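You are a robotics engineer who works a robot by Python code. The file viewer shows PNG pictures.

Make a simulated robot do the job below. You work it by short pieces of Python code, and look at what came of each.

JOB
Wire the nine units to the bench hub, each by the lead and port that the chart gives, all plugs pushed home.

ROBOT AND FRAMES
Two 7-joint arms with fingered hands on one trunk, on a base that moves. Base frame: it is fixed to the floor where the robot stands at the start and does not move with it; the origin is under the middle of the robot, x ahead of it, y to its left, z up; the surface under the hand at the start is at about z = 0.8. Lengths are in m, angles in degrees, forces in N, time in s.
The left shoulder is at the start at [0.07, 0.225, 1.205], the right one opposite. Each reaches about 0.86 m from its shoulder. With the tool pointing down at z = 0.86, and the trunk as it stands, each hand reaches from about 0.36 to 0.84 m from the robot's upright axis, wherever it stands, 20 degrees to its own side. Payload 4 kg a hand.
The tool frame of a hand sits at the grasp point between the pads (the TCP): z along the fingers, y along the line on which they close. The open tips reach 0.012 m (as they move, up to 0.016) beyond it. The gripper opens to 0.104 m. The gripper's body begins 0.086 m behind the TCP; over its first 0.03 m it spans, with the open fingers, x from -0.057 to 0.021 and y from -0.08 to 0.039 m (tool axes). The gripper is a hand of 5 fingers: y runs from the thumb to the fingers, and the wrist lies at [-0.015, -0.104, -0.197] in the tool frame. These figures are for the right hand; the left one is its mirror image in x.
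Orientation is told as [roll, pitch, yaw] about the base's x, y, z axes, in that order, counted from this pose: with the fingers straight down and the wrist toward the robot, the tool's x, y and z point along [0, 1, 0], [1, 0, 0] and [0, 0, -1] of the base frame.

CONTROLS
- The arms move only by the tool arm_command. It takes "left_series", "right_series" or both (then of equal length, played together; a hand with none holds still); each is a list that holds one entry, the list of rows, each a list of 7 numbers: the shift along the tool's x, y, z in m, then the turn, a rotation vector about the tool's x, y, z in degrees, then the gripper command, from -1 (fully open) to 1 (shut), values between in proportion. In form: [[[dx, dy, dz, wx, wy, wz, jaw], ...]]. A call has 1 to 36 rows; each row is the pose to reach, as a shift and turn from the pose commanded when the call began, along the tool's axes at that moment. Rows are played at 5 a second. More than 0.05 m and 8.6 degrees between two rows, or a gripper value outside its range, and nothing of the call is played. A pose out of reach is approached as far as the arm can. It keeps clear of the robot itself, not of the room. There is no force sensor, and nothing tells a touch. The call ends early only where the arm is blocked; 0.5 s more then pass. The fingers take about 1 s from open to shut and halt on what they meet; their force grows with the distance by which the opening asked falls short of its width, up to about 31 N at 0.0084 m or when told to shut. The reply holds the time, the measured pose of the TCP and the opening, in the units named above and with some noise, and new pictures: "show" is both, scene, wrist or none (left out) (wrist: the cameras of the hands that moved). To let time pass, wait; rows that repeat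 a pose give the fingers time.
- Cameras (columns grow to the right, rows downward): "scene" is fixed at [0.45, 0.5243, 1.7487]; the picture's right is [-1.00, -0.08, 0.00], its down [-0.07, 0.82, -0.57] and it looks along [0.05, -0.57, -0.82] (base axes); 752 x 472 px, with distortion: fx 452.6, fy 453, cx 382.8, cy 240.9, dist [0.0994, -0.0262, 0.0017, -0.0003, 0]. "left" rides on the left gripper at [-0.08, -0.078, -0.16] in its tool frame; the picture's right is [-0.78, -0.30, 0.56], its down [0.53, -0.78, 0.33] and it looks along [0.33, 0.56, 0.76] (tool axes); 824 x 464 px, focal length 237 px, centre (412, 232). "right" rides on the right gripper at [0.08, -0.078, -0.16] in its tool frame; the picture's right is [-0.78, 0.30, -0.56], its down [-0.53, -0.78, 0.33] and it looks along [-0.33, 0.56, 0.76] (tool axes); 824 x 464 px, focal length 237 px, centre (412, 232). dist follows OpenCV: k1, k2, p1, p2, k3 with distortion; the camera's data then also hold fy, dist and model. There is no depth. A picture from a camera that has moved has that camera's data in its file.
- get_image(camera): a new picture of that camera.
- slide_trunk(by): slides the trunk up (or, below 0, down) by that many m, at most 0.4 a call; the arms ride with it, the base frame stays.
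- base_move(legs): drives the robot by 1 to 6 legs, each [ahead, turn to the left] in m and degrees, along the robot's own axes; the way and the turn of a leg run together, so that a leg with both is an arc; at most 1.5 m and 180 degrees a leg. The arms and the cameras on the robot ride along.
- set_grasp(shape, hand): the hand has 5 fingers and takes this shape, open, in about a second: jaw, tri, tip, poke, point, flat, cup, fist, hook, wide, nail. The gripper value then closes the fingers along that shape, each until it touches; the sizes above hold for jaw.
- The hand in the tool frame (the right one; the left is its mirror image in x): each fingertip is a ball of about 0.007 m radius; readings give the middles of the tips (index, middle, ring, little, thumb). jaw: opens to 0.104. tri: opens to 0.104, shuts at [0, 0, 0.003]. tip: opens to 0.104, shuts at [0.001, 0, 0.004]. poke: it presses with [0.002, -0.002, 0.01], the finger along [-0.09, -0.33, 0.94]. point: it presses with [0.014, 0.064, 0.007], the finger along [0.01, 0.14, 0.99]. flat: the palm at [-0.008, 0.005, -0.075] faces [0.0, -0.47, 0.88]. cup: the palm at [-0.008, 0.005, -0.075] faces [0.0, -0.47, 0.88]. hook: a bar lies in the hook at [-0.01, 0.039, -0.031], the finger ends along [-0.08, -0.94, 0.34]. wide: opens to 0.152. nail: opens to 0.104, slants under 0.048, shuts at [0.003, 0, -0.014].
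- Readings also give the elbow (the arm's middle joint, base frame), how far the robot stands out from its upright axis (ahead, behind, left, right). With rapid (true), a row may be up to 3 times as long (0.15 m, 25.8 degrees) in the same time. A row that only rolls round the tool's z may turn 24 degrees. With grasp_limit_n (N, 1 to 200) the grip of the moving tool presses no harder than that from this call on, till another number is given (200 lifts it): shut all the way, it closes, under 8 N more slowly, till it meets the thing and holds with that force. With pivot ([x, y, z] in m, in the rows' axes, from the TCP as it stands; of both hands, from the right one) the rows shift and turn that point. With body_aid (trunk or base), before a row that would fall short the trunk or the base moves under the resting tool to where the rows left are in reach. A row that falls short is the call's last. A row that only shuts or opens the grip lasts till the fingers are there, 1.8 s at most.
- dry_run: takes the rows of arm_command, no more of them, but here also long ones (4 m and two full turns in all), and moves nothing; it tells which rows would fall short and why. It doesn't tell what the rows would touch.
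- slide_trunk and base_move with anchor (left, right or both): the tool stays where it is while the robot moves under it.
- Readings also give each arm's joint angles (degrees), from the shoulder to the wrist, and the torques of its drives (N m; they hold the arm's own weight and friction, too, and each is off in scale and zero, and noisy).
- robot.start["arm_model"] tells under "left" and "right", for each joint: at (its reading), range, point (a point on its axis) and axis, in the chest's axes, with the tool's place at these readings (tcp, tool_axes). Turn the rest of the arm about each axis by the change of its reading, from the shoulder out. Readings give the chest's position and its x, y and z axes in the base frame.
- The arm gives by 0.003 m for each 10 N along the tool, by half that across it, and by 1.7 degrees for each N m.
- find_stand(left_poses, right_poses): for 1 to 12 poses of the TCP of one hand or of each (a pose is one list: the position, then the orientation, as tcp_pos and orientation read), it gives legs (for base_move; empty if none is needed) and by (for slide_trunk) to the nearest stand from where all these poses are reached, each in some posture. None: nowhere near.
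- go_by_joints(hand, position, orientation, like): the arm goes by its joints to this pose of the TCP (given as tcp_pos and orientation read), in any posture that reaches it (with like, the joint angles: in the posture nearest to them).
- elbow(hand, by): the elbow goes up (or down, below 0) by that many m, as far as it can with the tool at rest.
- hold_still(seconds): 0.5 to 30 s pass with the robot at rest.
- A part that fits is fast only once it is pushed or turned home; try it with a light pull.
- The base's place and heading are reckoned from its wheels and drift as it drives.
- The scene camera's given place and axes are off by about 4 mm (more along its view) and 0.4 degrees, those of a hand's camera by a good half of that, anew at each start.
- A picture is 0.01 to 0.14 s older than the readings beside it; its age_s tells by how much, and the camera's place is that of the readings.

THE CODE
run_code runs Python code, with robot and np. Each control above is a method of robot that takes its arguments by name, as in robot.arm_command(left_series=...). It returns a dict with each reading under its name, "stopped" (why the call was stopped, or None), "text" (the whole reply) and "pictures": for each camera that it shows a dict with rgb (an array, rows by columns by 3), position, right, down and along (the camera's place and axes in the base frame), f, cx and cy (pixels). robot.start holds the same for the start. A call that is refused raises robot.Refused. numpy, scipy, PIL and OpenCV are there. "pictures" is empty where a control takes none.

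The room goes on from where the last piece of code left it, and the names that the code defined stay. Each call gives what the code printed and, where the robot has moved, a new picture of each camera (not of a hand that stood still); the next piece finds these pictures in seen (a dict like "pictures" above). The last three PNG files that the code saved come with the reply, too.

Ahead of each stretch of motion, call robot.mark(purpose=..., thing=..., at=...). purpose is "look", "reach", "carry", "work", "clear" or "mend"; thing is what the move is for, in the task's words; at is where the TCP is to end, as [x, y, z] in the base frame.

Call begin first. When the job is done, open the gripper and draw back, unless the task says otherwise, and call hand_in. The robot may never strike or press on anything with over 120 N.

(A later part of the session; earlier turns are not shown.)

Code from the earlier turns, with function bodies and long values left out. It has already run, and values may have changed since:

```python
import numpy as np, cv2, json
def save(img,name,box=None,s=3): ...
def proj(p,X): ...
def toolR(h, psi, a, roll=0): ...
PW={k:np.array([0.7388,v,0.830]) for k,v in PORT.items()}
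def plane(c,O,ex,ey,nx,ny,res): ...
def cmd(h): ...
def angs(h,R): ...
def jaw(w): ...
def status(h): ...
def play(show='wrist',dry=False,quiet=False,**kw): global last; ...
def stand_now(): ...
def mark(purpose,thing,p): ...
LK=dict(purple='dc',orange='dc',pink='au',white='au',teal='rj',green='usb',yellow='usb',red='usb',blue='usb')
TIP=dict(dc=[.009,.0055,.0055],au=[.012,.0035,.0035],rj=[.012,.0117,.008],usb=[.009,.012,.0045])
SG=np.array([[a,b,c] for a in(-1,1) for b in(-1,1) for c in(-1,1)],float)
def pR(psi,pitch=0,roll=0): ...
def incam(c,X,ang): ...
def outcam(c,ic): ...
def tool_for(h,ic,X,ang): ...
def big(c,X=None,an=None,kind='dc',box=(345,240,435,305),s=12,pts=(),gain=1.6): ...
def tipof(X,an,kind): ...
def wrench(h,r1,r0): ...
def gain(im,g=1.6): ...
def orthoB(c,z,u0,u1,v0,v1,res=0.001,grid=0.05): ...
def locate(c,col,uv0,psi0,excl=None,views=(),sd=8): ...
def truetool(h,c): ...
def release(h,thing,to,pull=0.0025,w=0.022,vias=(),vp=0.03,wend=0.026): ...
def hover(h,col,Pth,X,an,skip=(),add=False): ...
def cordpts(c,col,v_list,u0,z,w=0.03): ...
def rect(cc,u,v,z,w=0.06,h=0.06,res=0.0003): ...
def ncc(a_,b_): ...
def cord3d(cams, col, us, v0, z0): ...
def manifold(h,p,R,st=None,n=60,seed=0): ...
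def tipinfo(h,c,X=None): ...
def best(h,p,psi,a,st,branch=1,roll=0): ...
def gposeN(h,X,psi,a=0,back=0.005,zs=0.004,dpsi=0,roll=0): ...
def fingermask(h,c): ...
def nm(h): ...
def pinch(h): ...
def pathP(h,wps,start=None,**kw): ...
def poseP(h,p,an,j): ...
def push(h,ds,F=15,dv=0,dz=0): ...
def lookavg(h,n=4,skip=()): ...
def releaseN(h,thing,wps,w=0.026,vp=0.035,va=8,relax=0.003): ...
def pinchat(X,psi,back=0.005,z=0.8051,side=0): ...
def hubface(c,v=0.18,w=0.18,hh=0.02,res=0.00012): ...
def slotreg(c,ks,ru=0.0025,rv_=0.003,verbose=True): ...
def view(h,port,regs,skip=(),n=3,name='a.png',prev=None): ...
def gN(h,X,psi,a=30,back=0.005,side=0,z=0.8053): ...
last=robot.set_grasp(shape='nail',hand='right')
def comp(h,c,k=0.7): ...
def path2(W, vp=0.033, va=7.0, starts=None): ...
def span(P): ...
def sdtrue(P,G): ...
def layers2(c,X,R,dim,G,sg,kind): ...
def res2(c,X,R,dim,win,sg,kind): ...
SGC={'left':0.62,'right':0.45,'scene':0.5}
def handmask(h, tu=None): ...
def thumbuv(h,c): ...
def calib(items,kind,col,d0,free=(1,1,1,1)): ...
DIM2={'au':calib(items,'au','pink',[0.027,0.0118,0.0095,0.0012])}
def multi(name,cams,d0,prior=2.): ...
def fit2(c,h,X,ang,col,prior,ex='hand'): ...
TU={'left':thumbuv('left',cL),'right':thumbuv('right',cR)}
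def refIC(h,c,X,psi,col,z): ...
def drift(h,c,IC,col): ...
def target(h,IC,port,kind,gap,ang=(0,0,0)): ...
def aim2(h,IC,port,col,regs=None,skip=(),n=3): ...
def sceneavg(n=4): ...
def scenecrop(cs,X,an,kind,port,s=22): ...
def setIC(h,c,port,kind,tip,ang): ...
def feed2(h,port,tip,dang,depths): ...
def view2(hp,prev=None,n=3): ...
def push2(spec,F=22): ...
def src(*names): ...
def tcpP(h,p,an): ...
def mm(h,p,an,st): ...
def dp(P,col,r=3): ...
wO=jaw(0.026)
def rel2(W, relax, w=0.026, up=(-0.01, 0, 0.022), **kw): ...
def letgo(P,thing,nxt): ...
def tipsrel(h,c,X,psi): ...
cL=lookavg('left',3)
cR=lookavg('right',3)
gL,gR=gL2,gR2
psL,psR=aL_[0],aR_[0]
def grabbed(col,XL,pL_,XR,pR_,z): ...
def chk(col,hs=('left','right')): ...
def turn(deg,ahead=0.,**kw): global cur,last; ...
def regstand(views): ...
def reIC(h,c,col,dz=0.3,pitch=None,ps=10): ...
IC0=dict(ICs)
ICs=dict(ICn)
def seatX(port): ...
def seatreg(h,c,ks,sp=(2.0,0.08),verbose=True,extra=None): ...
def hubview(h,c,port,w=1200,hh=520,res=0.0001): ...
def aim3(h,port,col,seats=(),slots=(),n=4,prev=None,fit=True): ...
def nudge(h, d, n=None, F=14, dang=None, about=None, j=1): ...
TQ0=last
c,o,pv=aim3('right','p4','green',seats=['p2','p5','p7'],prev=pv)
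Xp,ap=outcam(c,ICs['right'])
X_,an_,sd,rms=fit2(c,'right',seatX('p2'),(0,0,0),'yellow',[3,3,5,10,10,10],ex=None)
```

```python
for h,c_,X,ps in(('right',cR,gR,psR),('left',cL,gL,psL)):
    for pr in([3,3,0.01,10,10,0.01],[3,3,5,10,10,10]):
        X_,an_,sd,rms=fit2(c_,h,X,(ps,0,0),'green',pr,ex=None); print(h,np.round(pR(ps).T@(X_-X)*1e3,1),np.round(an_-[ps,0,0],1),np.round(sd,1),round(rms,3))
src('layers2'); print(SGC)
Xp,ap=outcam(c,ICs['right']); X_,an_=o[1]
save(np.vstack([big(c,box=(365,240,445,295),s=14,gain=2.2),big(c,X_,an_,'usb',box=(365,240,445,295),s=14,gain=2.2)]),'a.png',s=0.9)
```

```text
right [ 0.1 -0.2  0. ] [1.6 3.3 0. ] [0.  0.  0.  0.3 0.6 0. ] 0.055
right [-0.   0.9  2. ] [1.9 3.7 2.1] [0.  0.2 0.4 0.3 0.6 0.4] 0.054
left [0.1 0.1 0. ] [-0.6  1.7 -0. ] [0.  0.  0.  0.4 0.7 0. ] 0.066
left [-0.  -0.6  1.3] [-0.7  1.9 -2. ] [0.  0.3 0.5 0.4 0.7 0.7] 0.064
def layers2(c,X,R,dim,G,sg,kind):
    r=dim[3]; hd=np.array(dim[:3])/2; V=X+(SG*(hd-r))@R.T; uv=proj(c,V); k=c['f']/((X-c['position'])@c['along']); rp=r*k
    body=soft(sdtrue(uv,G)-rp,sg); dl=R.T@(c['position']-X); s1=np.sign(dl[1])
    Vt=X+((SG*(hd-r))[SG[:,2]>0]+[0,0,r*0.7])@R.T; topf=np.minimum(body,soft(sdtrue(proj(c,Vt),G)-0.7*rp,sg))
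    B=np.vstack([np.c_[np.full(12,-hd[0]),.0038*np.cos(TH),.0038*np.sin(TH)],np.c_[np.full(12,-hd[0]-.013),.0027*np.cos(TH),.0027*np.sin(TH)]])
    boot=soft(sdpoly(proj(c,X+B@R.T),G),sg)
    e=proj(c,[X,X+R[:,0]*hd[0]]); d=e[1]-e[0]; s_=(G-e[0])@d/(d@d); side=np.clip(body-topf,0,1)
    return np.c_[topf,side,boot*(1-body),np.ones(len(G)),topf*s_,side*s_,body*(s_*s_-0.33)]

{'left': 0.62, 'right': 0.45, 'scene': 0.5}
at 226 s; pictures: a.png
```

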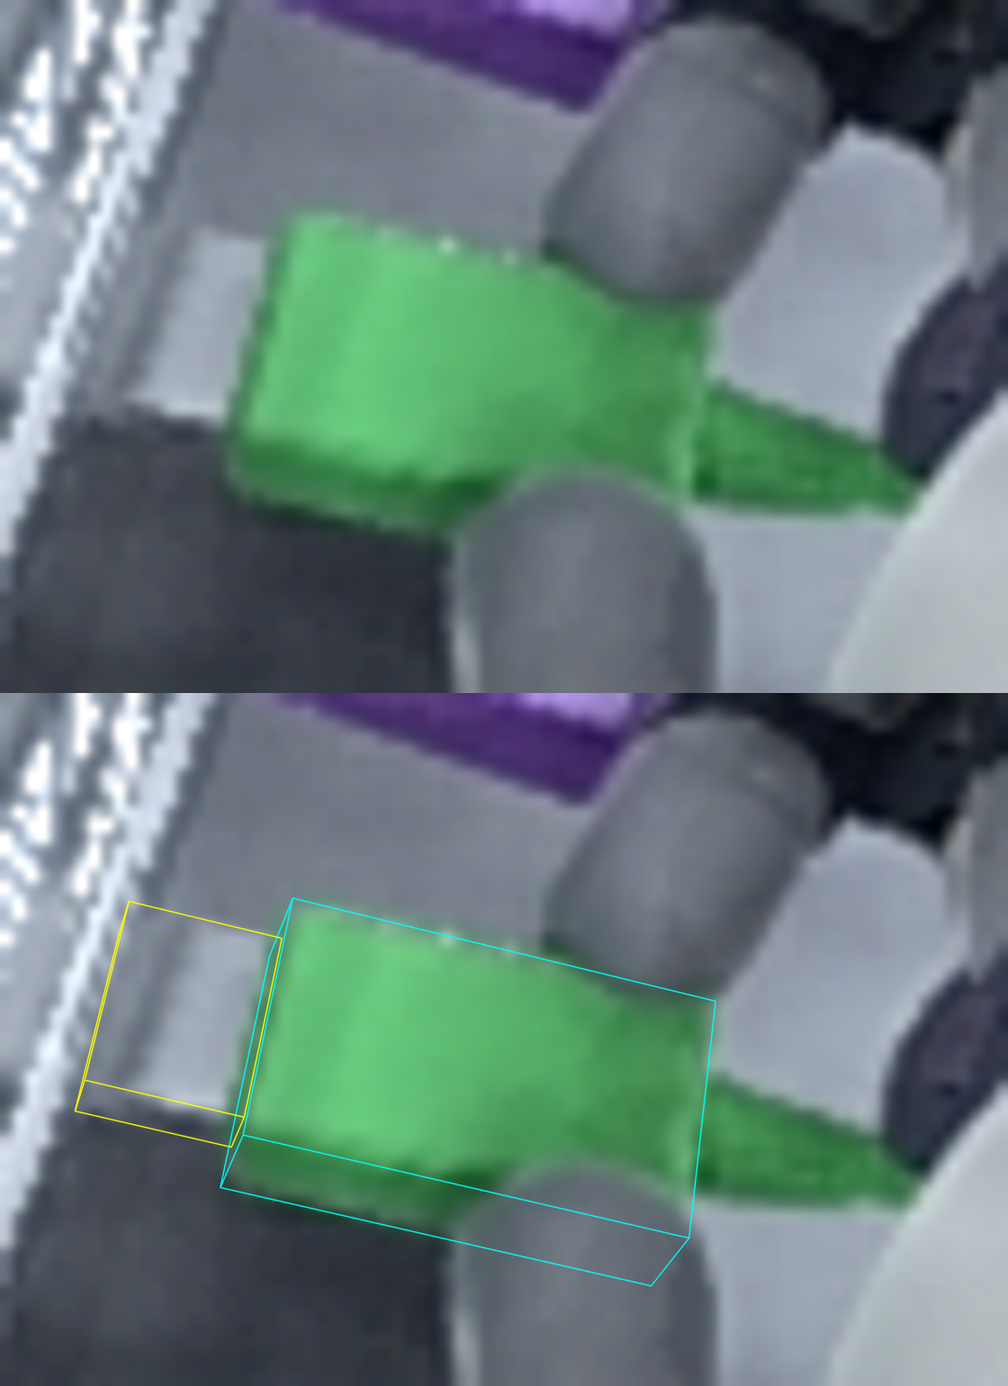

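```python
cs=sceneavg()
save(orthoB(cs,0.804,0.33,0.76,-0.05,0.45,res=0.0005),'s.png',s=1)
cL_=lookavg('left',2,skip=tuple(PW))
save(np.hstack([orthoB(c,0.804,0.42,0.76,0.0,0.34,res=0.0005),orthoB(cL_,0.804,0.42,0.76,0.25,0.59,res=0.0005)]),'a.png',s=1)
print(pinch('right'),angs('right',cmd('right')[1]))
```

```text
[0.70500728 0.13926687 0.8345175 ] [-4.39297595 25.42401762 -2.20955959]
at 226 s; pictures: s.png, a.png
```

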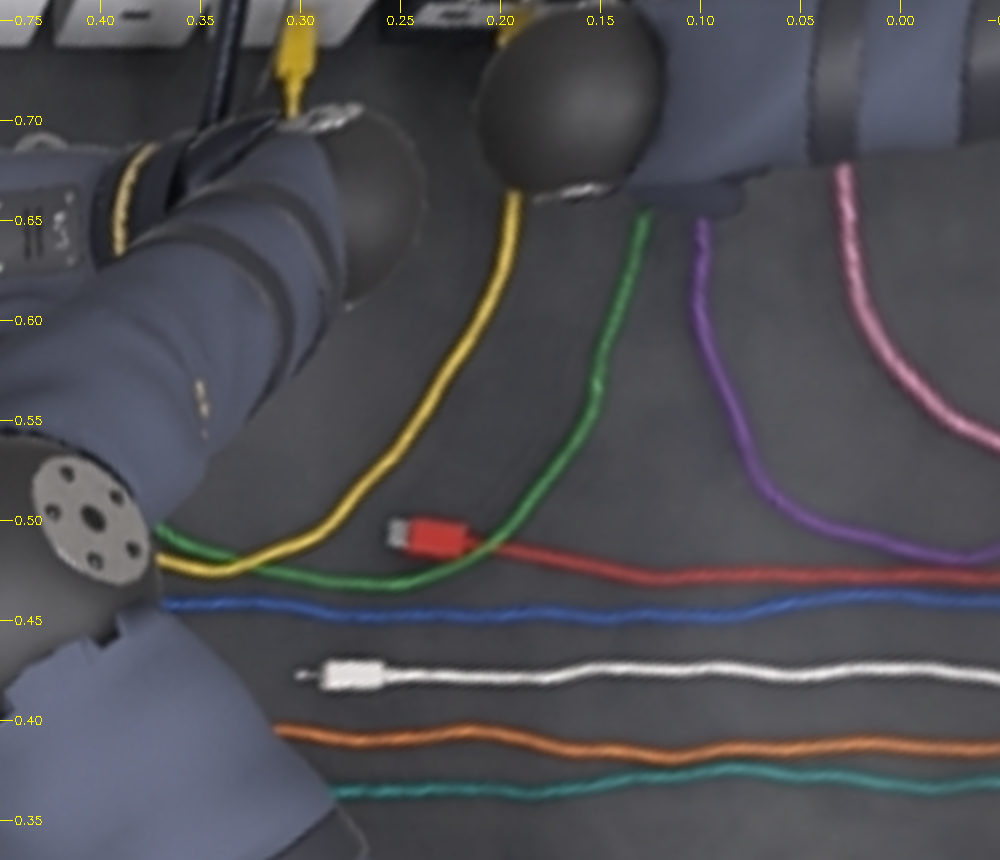

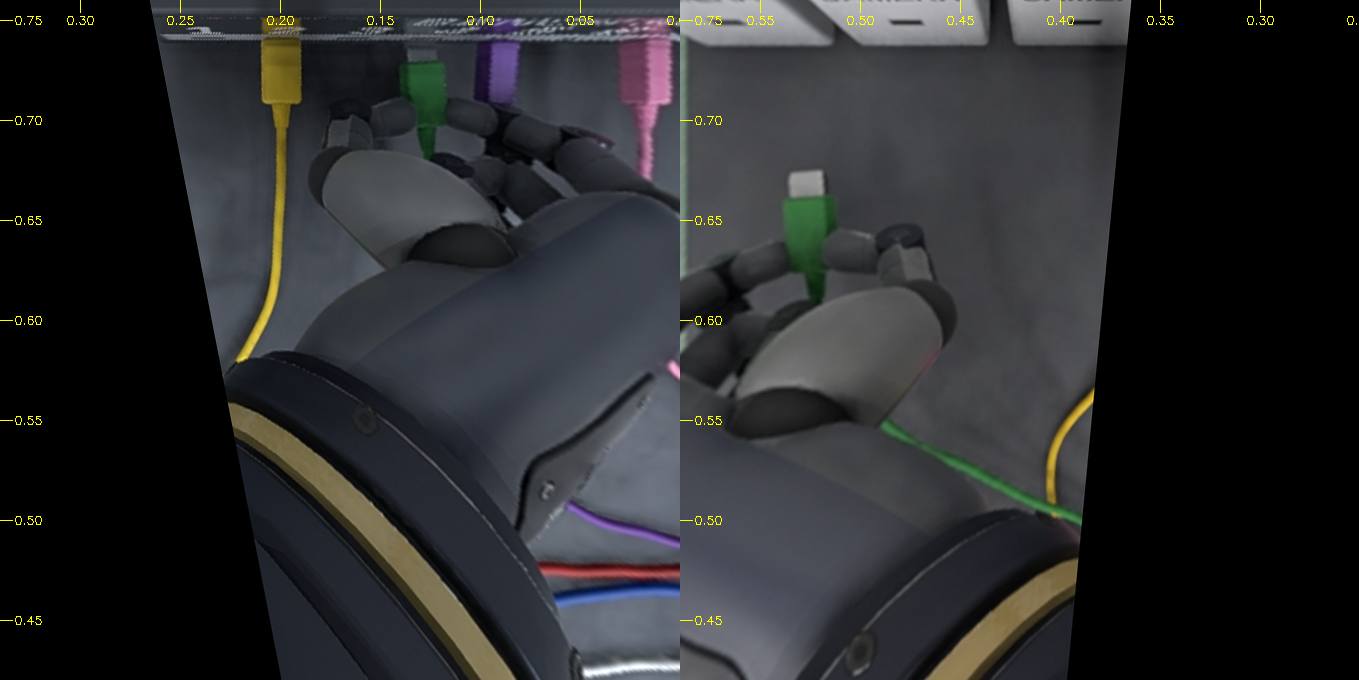

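```python
X_,an_=o[1]; ICs['right']=incam(c,X_+[0,0.0005,0],an_-[1.6,3.3,0])
Xt=np.array([0.622,0.156,0.8045]); pt,at=tool_for('right',ICs['right'],Xt,(-4,0,0)); pp=pt+toolR('right',*at)@nm('right'); print(np.round(pp,4),np.round(at,1))
pr=pinch('right'); aR=tuple(angs('right',cmd('right')[1]))
Pth=pathP('right',[(pr+[-0.02,0.003,0.002],aR,1),((0.64,0.155,0.828),tuple(at),1),(pp,tuple(at),1)],vp=0.02)
Pth+=[(Pth[-1][0],Pth[-1][1],jaw(0.024))]
d=play(right=Pth,dry=True)
mark('mend','green lead',Pth[-1][0]); play(right=Pth,grasp_limit_n=14)
cR=lookavg('right',3,skip=tuple(PW)); gR,aR_=locate(cR,'green',Xt,-4,excl=fingermask('right',cR)); tipsrel('right',cR,gR,aR_[0])
save(big(cR,gR,aR_,'usb',box=(340,210,470,350),s=7),'a.png',s=1)
```

```text
[0.6138 0.1537 0.8079] [-12.3  24.   -2.4]
8 rows: every row is in reach
right fingertips at the last pose, as now bent (base frame): [[0.627, -0.061, 0.806], [0.609, -0.033, 0.843], [0.595, -0.023, 0.842], [0.585, -0.015, 0.842], [0.637, -0.038, 0.806]]
right t 230.2 stop None pos [0.6174 0.1535 0.7962] ang [-12.4  23.9  -2.1] err mm [0.1 1.1 2.4] deg [ 0.3 -0.  -0.1] open 0.0259
   q [80.2, 1.8, -122.5, 75.8, -98.3, 100.6, 28.1] tq [12.76, -0.93, 5.72, 1.28, 0.75, 0.09, -0.22] idx [  2.2  19.9 -12.5] thumb [  1.8 -22.3 -14.6] chest z 1.2055
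pnp ['orangeR'] drop [] [-0.86  0.19  0.6  -0.02 -0.06 -0.01] [0.56 0.5  0.64] 0.07
green [0.6257 0.1514 0.8051] 18.1 [0.06 0.04 0.23] 0.05
right index [-19.8 -12.6   2. ] thumb [ 0.5 24.4  2.2] force [5.8 1.7 4.3]
at 230 s; pictures: scene, right, a.png
```

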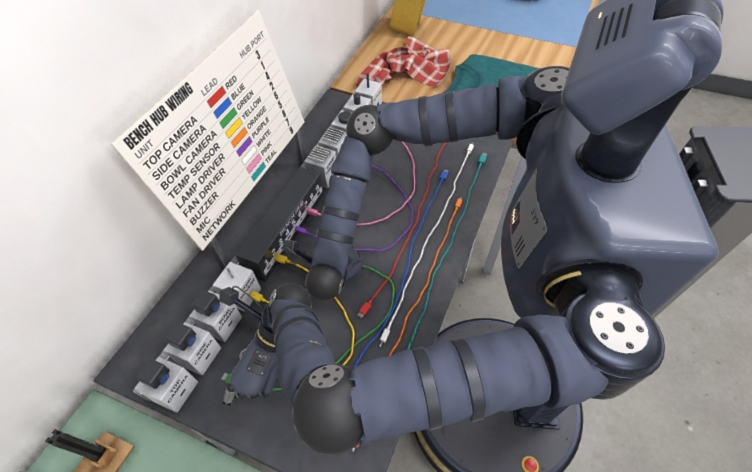

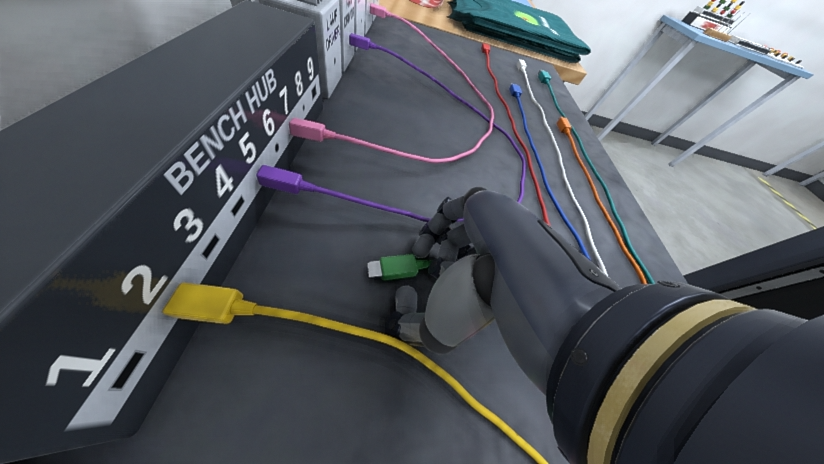

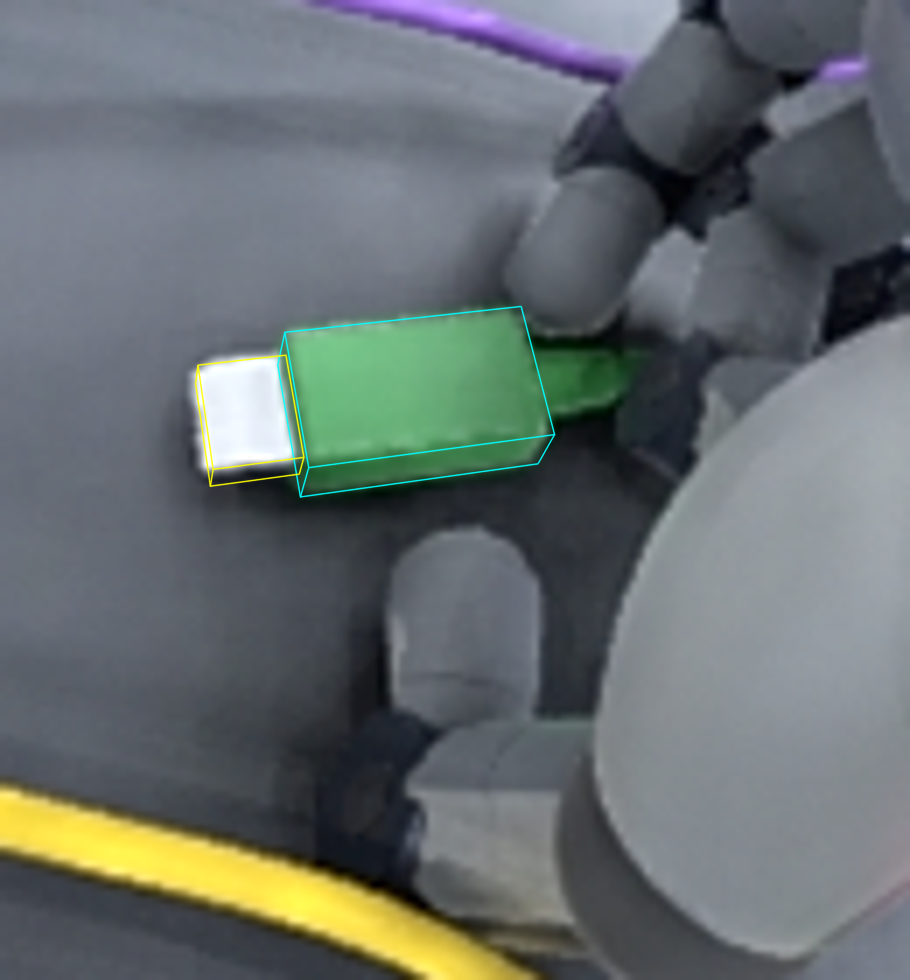

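```python
psR=aR_[0]+3; Xg=gR+[0,-0.0005,0]
GR=gN('right',Xg,psR,a=32,back=0.013); print(GR, mm('right',*GR,stand_now()))
pr=pinch('right'); aR=tuple(angs('right',cmd('right')[1]))
Pth=pathP('right',[((pr+GR[0])/2+[0,0,0.007],tuple((np.array(aR)+GR[1])/2),wO),(GR[0]+[0,0,0.007],GR[1],wO)],vp=0.02,va=7)
d=play(right=Pth,dry=True)
if 'every row' in d['text']:
    play(right=Pth)
    cR=lookavg('right',3,skip=tuple(PW)); gR,aR_=locate(cR,'green',gR,psR,excl=fingermask('right',cR)); tipsrel('right',cR,gR,aR_[0])
    save(big(cR,gR,aR_,'usb',box=(340,210,470,350),s=7),'a.png',s=1)
```

```text
(array([0.6135556 , 0.14618797, 0.8053    ]), (np.float64(17.552438084576664), 32, -2.0)) (16.2, [80, 8, -128, 97, -126, 99, 25])
6 rows: every row is in reach
right fingertips at the last pose, as now bent (base frame): [[0.629, -0.077, 0.811], [0.602, -0.052, 0.834], [0.584, -0.049, 0.831], [0.572, -0.047, 0.83], [0.629, -0.036, 0.811]]
right t 231.7 stop None pos [0.6179 0.1467 0.7968] ang [17.4 31.7 -2. ] err mm [-1.1 -0.7 -2. ] deg [-0.1  0.3 -0.1] open 0.0261
   q [81.9, 7.4, -128.6, 97.8, -124.0, 98.6, 25.7] tq [14.6, -0.68, 6.9, 1.07, -0.36, 0.67, 0.0] idx [  3.   20.1 -13.1] thumb [  2.1 -21.2 -14.6] chest z 1.2047
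pnp ['blueR', 'orangeR'] drop [] [ 0.04  0.71  0.86  0.   -0.01  0.06] [0.57 0.44 0.53] 0.26
green [0.6253 0.1526 0.8051] 18.6 [0.05 0.04 0.25] 0.047
right index [-12.1 -23.2   5. ] thumb [-12.9  18.1   4.3] force [ 4.7  0.7 -2.7]
at 232 s; pictures: scene, right, a.png
```

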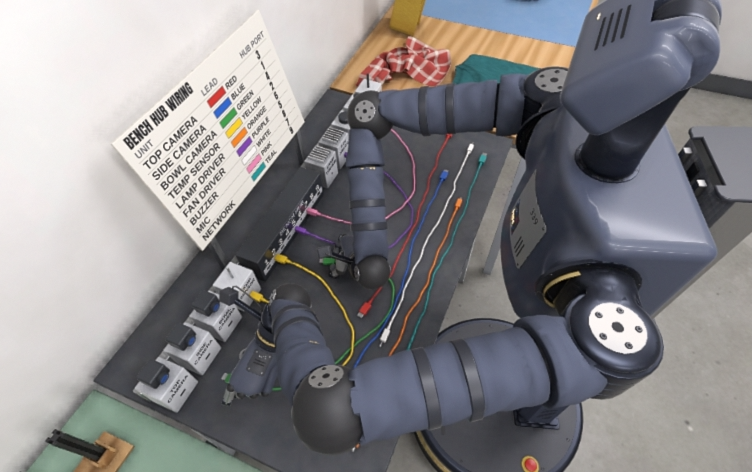

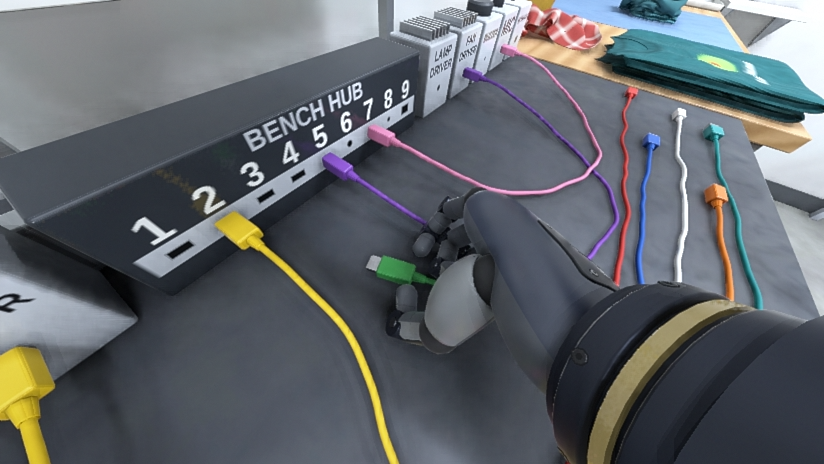

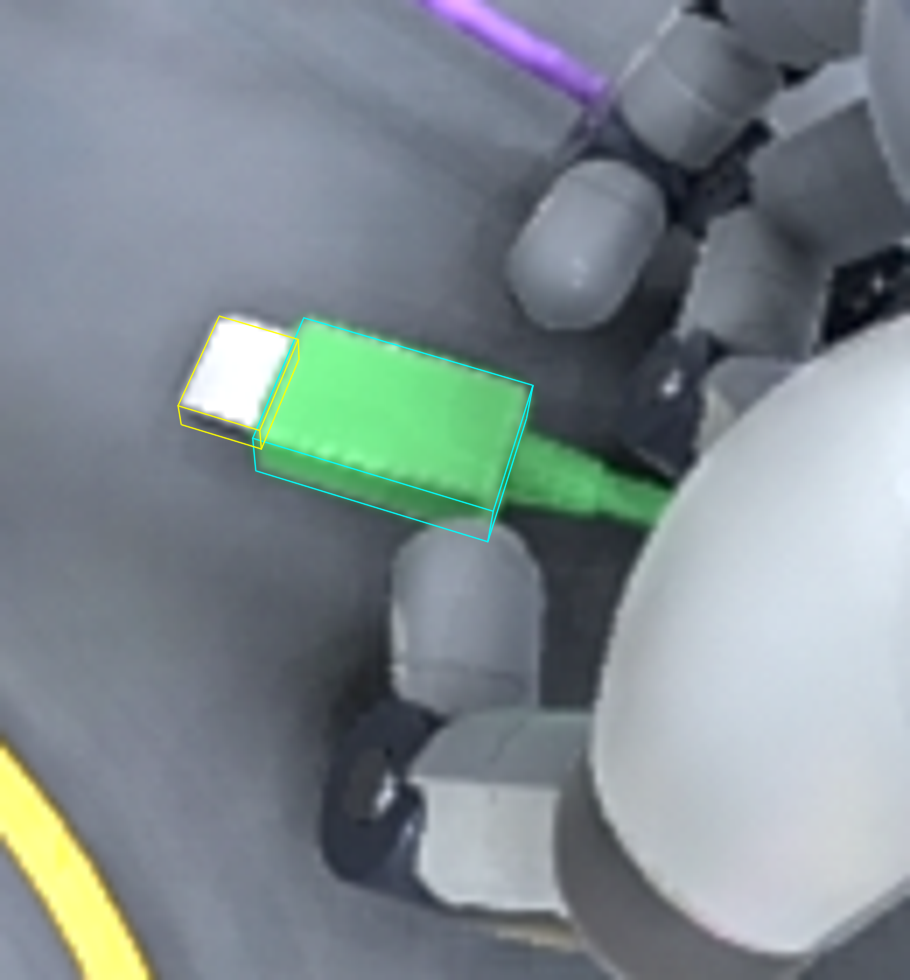

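```python
psR=aR_[0]; pr=pinch('right'); aR=np.array(angs('right',cmd('right')[1]))
tp=pr+pR(psR)@np.array([0.0004,0.0018,0]); tp[2]=0.8050; a2=(aR[0]-5,32,-2)
Pth=pathP('right',[(tp,a2,wO)],vp=0.005,va=3); play(right=Pth,quiet=True)
cR=lookavg('right',3,skip=tuple(PW)); gR,aR_=locate(cR,'green',gR,psR,excl=fingermask('right',cR)); tipsrel('right',cR,gR,aR_[0])
save(big(cR,gR,aR_,'usb',box=(340,210,470,350),s=7),'a.png',s=1)
```

```text
pnp ['orangeR'] drop [] [-0.16 -0.05  0.18  0.   -0.01 -0.  ] [0.59 0.43 0.55] 0.01
green [0.6255 0.1522 0.8051] 14.4 [0.05 0.04 0.25] 0.039
right index [-14.3 -20.    2.6] thumb [-13.   18.8   2.8] force [4.2 0.8 3. ]
at 233 s; pictures: scene, right, a.png
```

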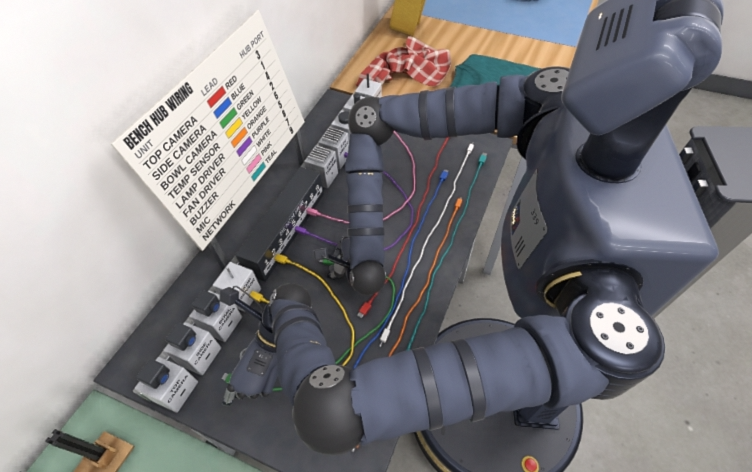

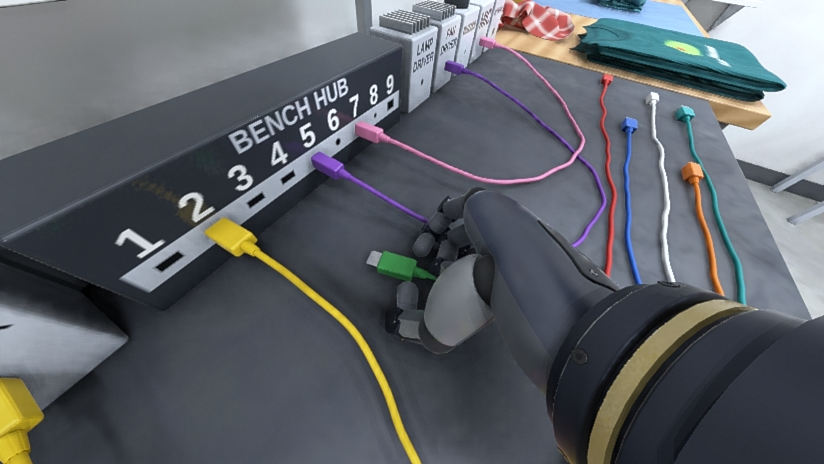

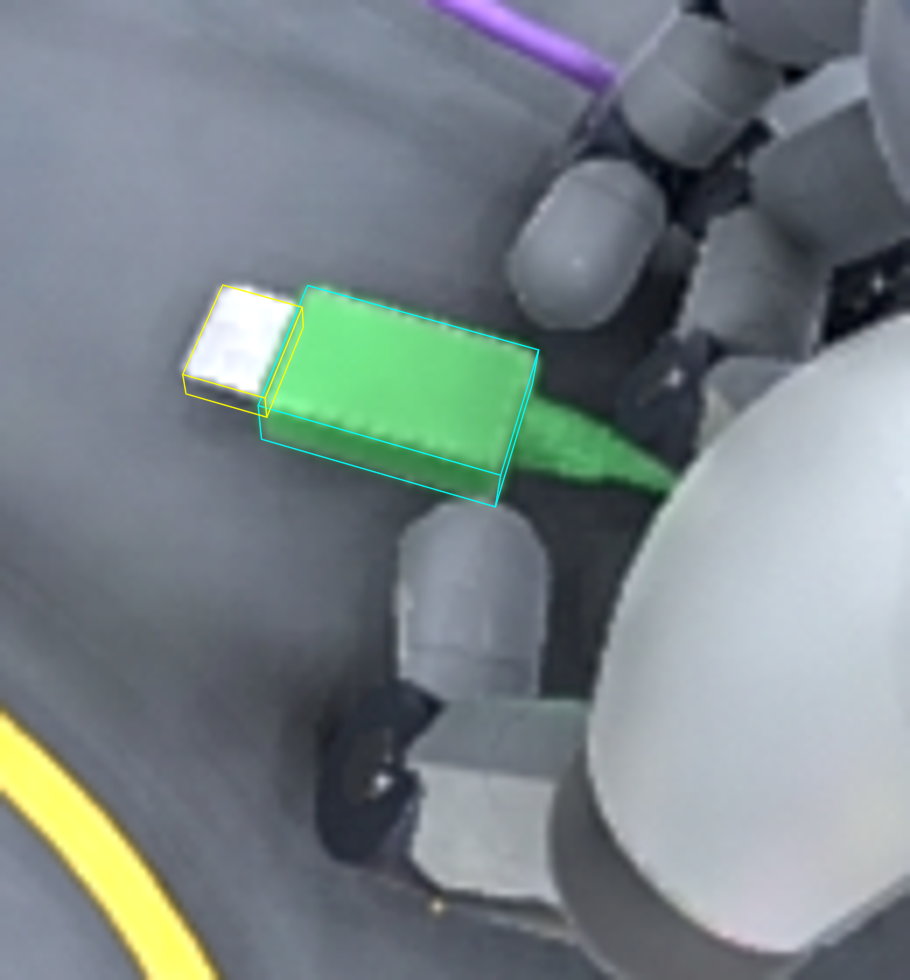

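```python
psR=aR_[0]; p0,R0=cmd('right'); p1=p0+pR(psR)@np.array([0.0015,0,0])
play(right=[(p1,R0,wO),(p1,R0,wO),(p1,R0,1),(p1,R0,1)],grasp_limit_n=12,quiet=True)
cPre=cR
ICs.update(grabbed('green',None,0,gR,psR,0.8051)); status('right')
```

```text
pnp ['p1', 'p3', 'p4', 'p6', 'p8', 'p9', 'LAMP', 'orangeR'] drop [] [-0.47  0.38  0.54 -0.01 -0.01  0.05] [0.23 0.18 0.14] 0.06
right [0.6267 0.1536 0.8051] 15.0 0.055 in tool [13.3 -2.  -5.6]
right index [-12.4 -13.6   1.5] thumb [-13.2  13.6   3.5] force [4.6 2.6 2.6]
   free [array([0.6266, 0.1537, 0.8054]), array([15.6266,  1.5019,  0.1745])] opening 0.0111
right t 234.7 stop None pos [0.6186 0.1506 0.7935] ang [12.4 32.  -2. ] err mm [-1.8  1.5  2. ] deg [ 0.  -0.  -0.1] open 0.0111
   q [80.3, 6.0, -126.9, 93.7, -121.3, 100.0, 27.0] tq [12.48, -0.14, 5.21, 1.19, 0.3, 0.27, -0.14] idx [  3.8  12.1 -12.8] thumb [  3.7 -15.  -16.2] chest z 1.2054
at 235 s; pictures: scene, right, a.png
```

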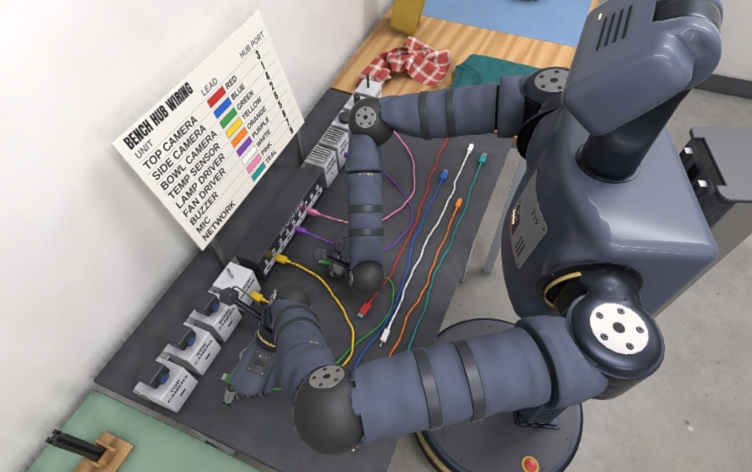

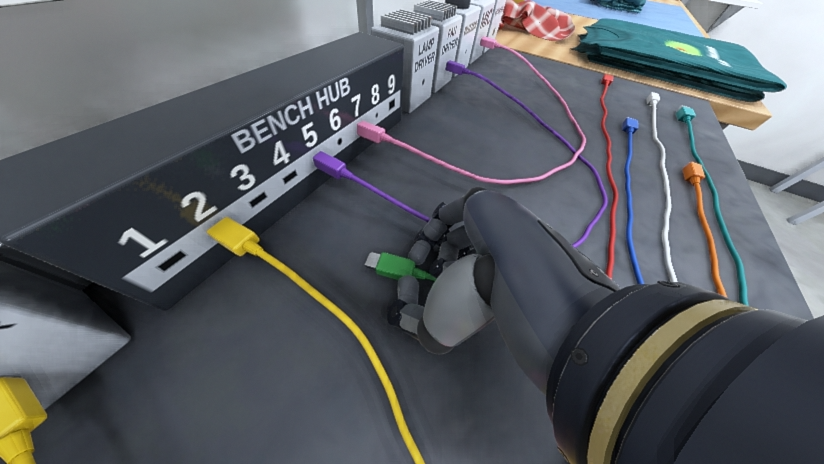

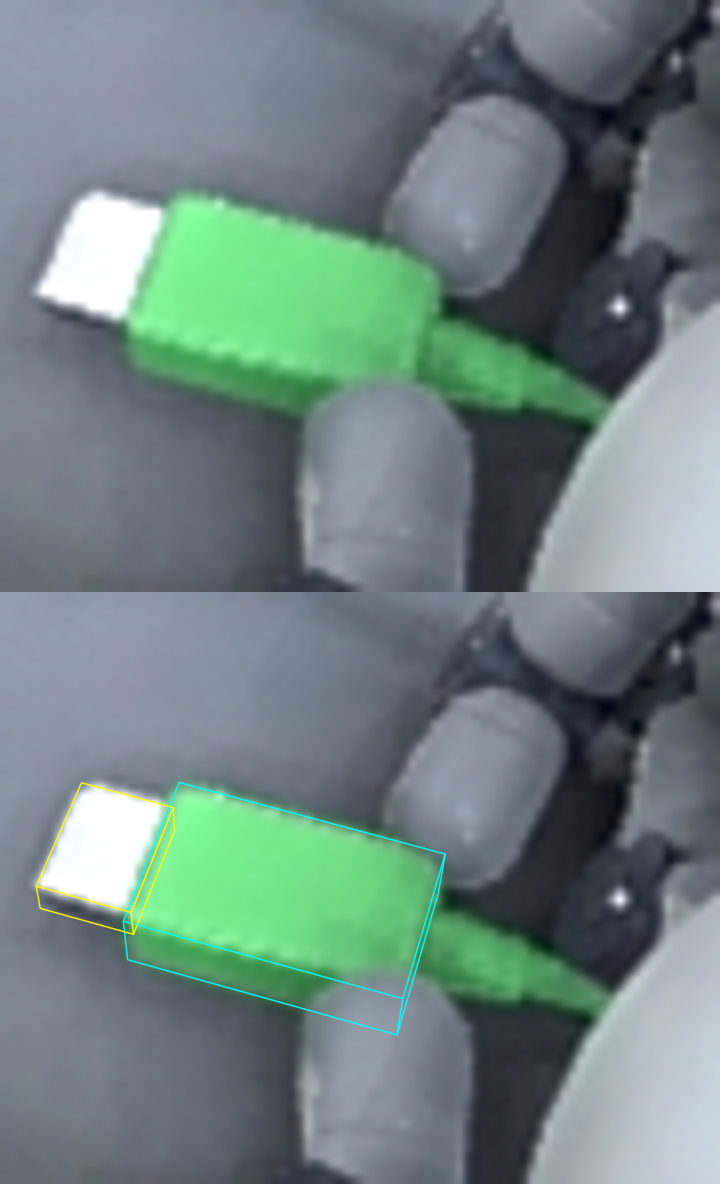

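```python
cRef=lookavg('right',4,skip=()); TU['right']=thumbuv('right',cRef)
ICs['right']=refIC('right',cRef,gR,psR,'green',0.8051); IC0['right']=ICs['right']; oRef=drift('right',cRef,ICs['right'],'green')
tR,taR=target('right',ICs['right'],'p4','usb',0.012); print(np.round(tR,4),np.round(taR,1))
pr=pinch('right'); aR=tuple(angs('right',cmd('right')[1]))
Pth=pathP('right',[(pr+[0.002,0,0.016],aR,1),(tR+[-0.022,0.001,0.001],(taR[0]+3,taR[1],taR[2]),1),(tR,taR,1)],vp=0.016,va=5)
mark('carry','green lead, hub port 4',Pth[-1][0]); play(right=Pth,grasp_limit_n=12); TQ0=last
c,o,pv=aim3('right','p4','green',seats=['p2','p5','p7'])
Xp,ap=outcam(c,ICs['right']); tipsrel('right',c,*[(x if i==0 else x[0]) for i,x in enumerate(o[0])]); slotreg(c,['p3']); slotreg(c,['p4']); slotreg(c,['p1'])
save(np.vstack([big(c,box=(345,228,445,298),s=9),big(c,Xp,ap,'usb',box=(345,228,445,298),s=9,pts=[PW['p4']])]),'b.png',s=1)
```

```text
pnp ['p1', 'p3', 'p4', 'p6', 'p8', 'p9', 'LAMP', 'orangeR'] drop [] [-0.47  0.37  0.54 -0.01 -0.01  0.05] [0.23 0.18 0.14] 0.06
right [0.6267 0.1536 0.8051] 15.1 0.055 in tool [13.3 -2.  -5.6]
   shift [0. 0. 0.] turn [ 0.  0. -0.] [0.2 0.  0. ] 0.055
   shift [-0.   0.   0.1] turn [0.5 1.2 0. ] [0.4 0.8 0. ] 0.055
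   shift [-0.   0.1  0.1] turn [0.5 1.2 0. ] [0.4 0.8 0.7] 0.055
[0.6891 0.1396 0.8329] [-2.4 32.  -1.9]
right t 236.7 stop None pos [0.6945 0.1403 0.8187] ang [-2.3 31.7 -2. ] err mm [-0.3  1.4 -0.8] deg [-0.   0.3  0.1] open 0.0102
   q [82.0, 7.0, -122.0, 77.0, -113.4, 100.2, 19.4] tq [16.34, -0.88, 7.24, 0.2, -0.77, 0.55, -0.02] idx [  2.5  12.  -12.8] thumb [  2.9 -14.8 -14.4] chest z 1.2044
right pred tip [-11.3   0.1  -0.3] [ 0.1 -0.3 -0.1] true-cmd [ 0.6  0.  -0.1] force [0. 0. 0.] open 0.0102
   shift [-0.4  0.5 -0. ] turn [ 0.6 -0.   0. ] [0.2 0.  0. ] 0.064
   shift [-0.2  0.  -0.8] turn [ 0.3 -0.9  0. ] [0.4 0.8 0. ] 0.063
   shift [-0.4  0.4 -0.1] turn [1.1 0.3 4.6] [0.4 0.7 0.6] 0.061
   tip [-11.7   0.9  -0.3] [ 0.8 -0.3 -0.1]
   tip [-11.5   0.3  -1.5] [ 0.4 -1.3 -0.1]
right index [-13.3 -13.8   1. ] thumb [-12.4  13.    1.6] force [0. 0. 0.]
slots {'p3': (np.float64(-0.1), np.float64(-0.4), 84)} -> [-0.1 -0.4  0. ]
slots {'p4': (np.float64(-0.2), np.float64(-0.3), 71)} -> [-0.2 -0.3  0. ]
slots {'p1': (np.float64(-0.1), np.float64(-0.2), 105)} -> [-0.1 -0.2  0. ]
at 237 s; pictures: scene, right, a.png, b.png
```

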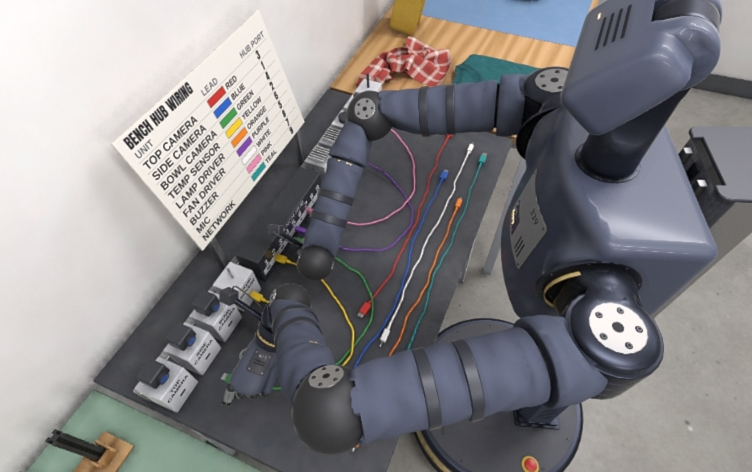

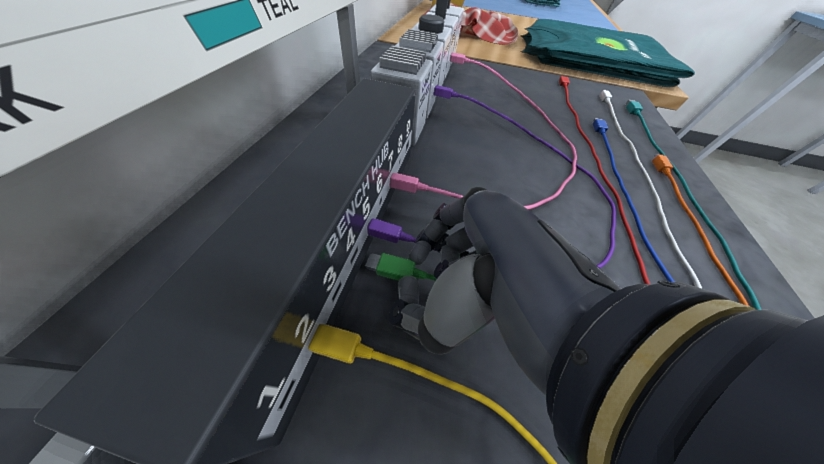

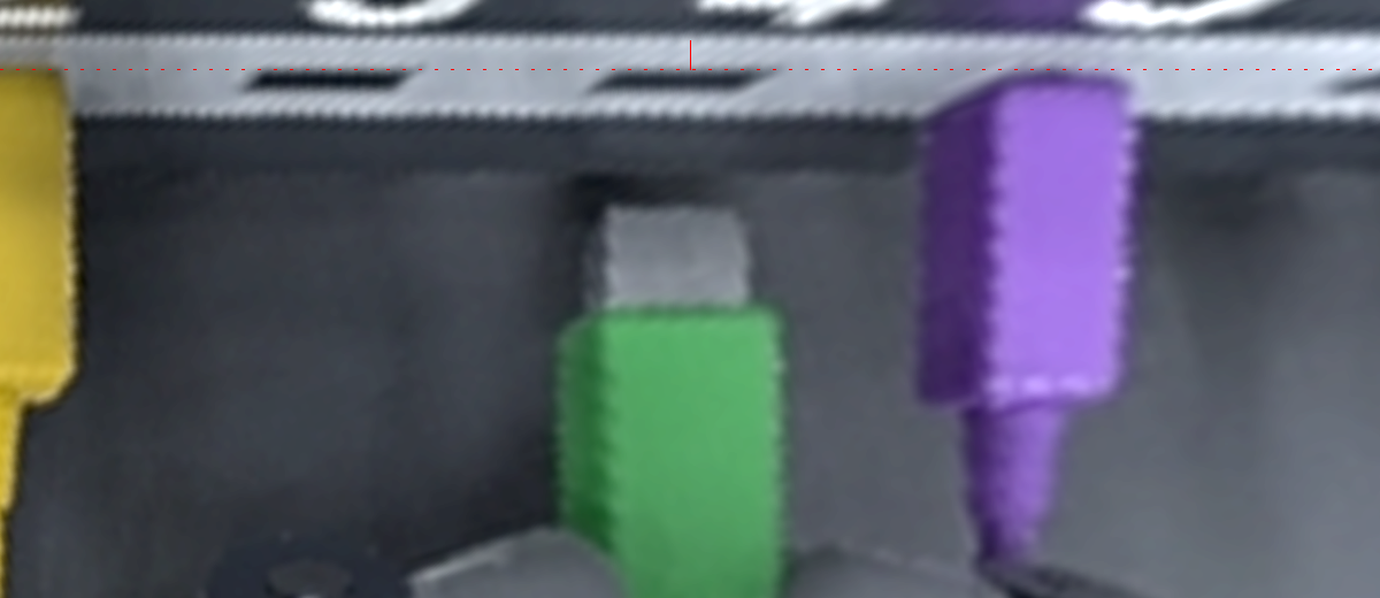

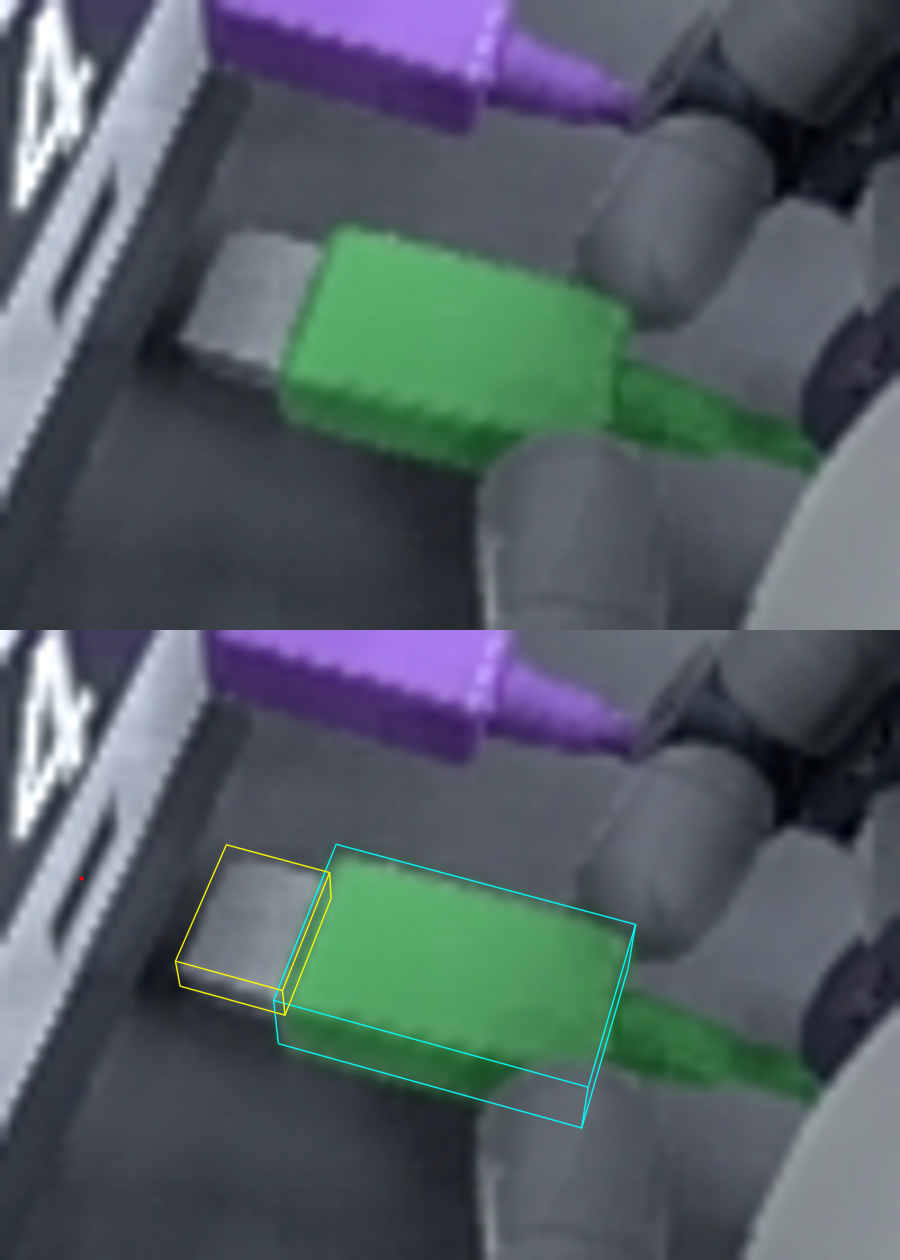

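```python
cs=sceneavg(8); u=proj(cs,[o[0][0]])[0]; bx=(int(u[0])-26,int(u[1])-20,int(u[0])+20,int(u[1])+26)
def wire(cs,items,bx,s,g=1.6):
    I=big(cs,box=bx,s=s,gain=g).copy()
    for X,an,kind in items:
        R=pR(*an); D=DIM2[kind][:3]; T=TIP[kind]
        for ctr,dim,col in((X,D,(0,255,255)),(X+R[:,0]*(D[0]/2+T[0]/2),np.array(T),(255,255,0))):
            V=proj(cs,ctr+(SG*np.array(dim)/2)@R.T); V=((V-bx[:2])*s).astype(int)
            for i in range(8):
                for j in range(i):
                    if np.abs(SG[i]-SG[j]).sum()==2: cv2.line(I,tuple(V[i]),tuple(V[j]),col,1)
    return I
save(np.hstack([big(cs,box=bx,s=16,gain=1.6),wire(cs,[(*o[0],'usb'),(seatX('p2'),(0,0,0),'usb'),(seatX('p5'),(0,0,0),'dc')],bx,16)]),'s.png',s=1)
```

```text
at 237 s; pictures: s.png
```

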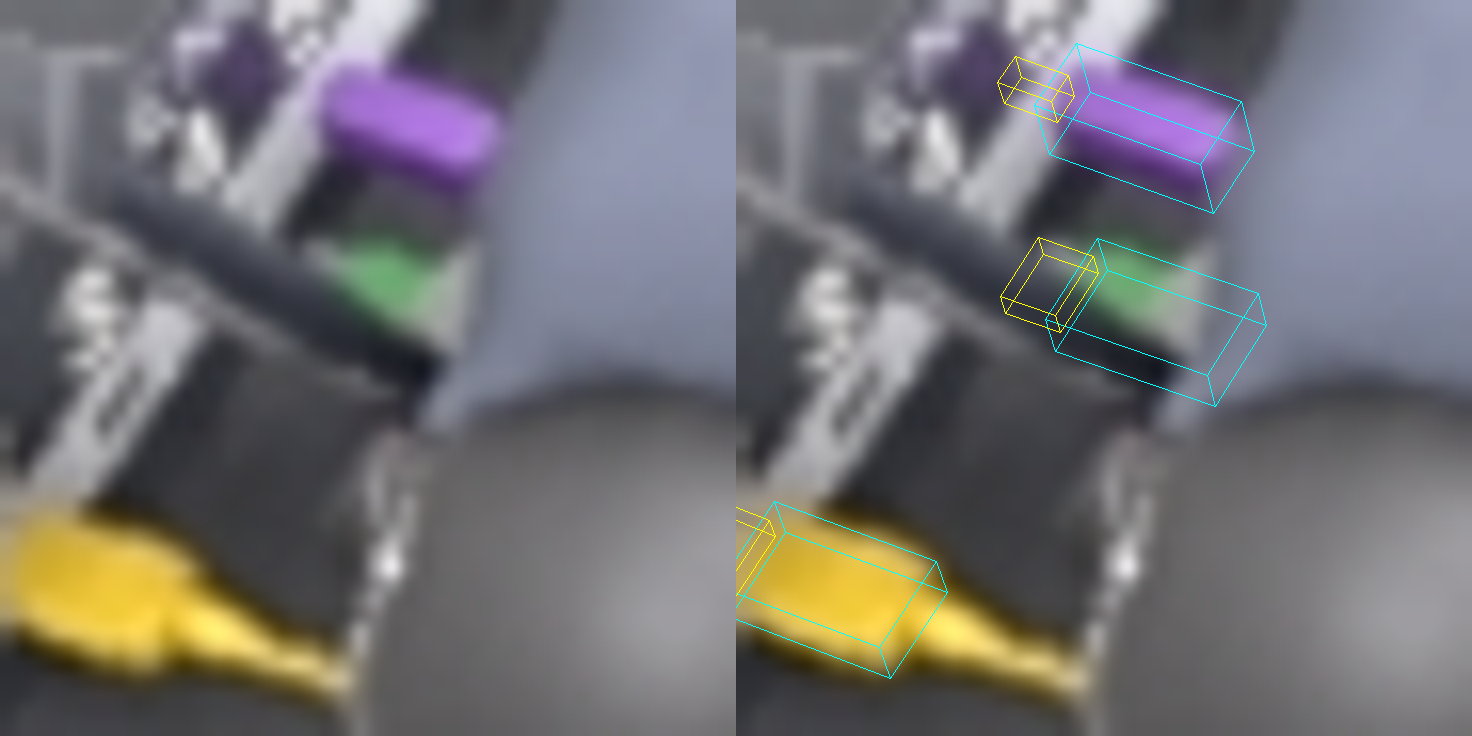

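```python
ICs['right']=incam(c,o[1][0],o[1][1]+[-0.3,-0.6,0])
mark('work','green lead, hub port 4',cmd('right')[0]+[0.02,0,0.0015])
nudge('right',(9.5,-0.6,1.5),F=12); TQ0=last
c,o,pv=aim3('right','p4','green',seats=['p2','p5','p7'],prev=pv); slotreg(c,['p3']); slotreg(c,['p1']);
```

```text
right pred tip [-2.3 -0.9 -0.4] [ 0.1 -1.6 -0.1] true-cmd [ 0.5 -0.4 -0.4] force [0. 0. 0.] open 0.0102
   shift [-0.1  0.  -0. ] turn [-0.1  0.   0. ] [0.2 0.  0. ] 0.07
   shift [-0.1  0.   0. ] turn [1.3 3.  0. ] [0.4 0.8 0. ] 0.07
   shift [-0.2  0.4  0.7] turn [2.6 5.3 5.1] [0.4 0.7 0.6] 0.066
   tip [-2.4 -0.9 -0.4] [ 0.  -1.6 -0.1]
   tip [-2.4 -0.4  0.8] [ 1.3  1.4 -0.1]
slots {'p3': (np.float64(-0.1), np.float64(-0.3), 64)} -> [-0.1 -0.3  0. ]
slots {'p1': (np.float64(-0.0), np.float64(-0.0), 98)} -> [-0. -0.  0.]
at 238 s; pictures: scene, right, a.png
```

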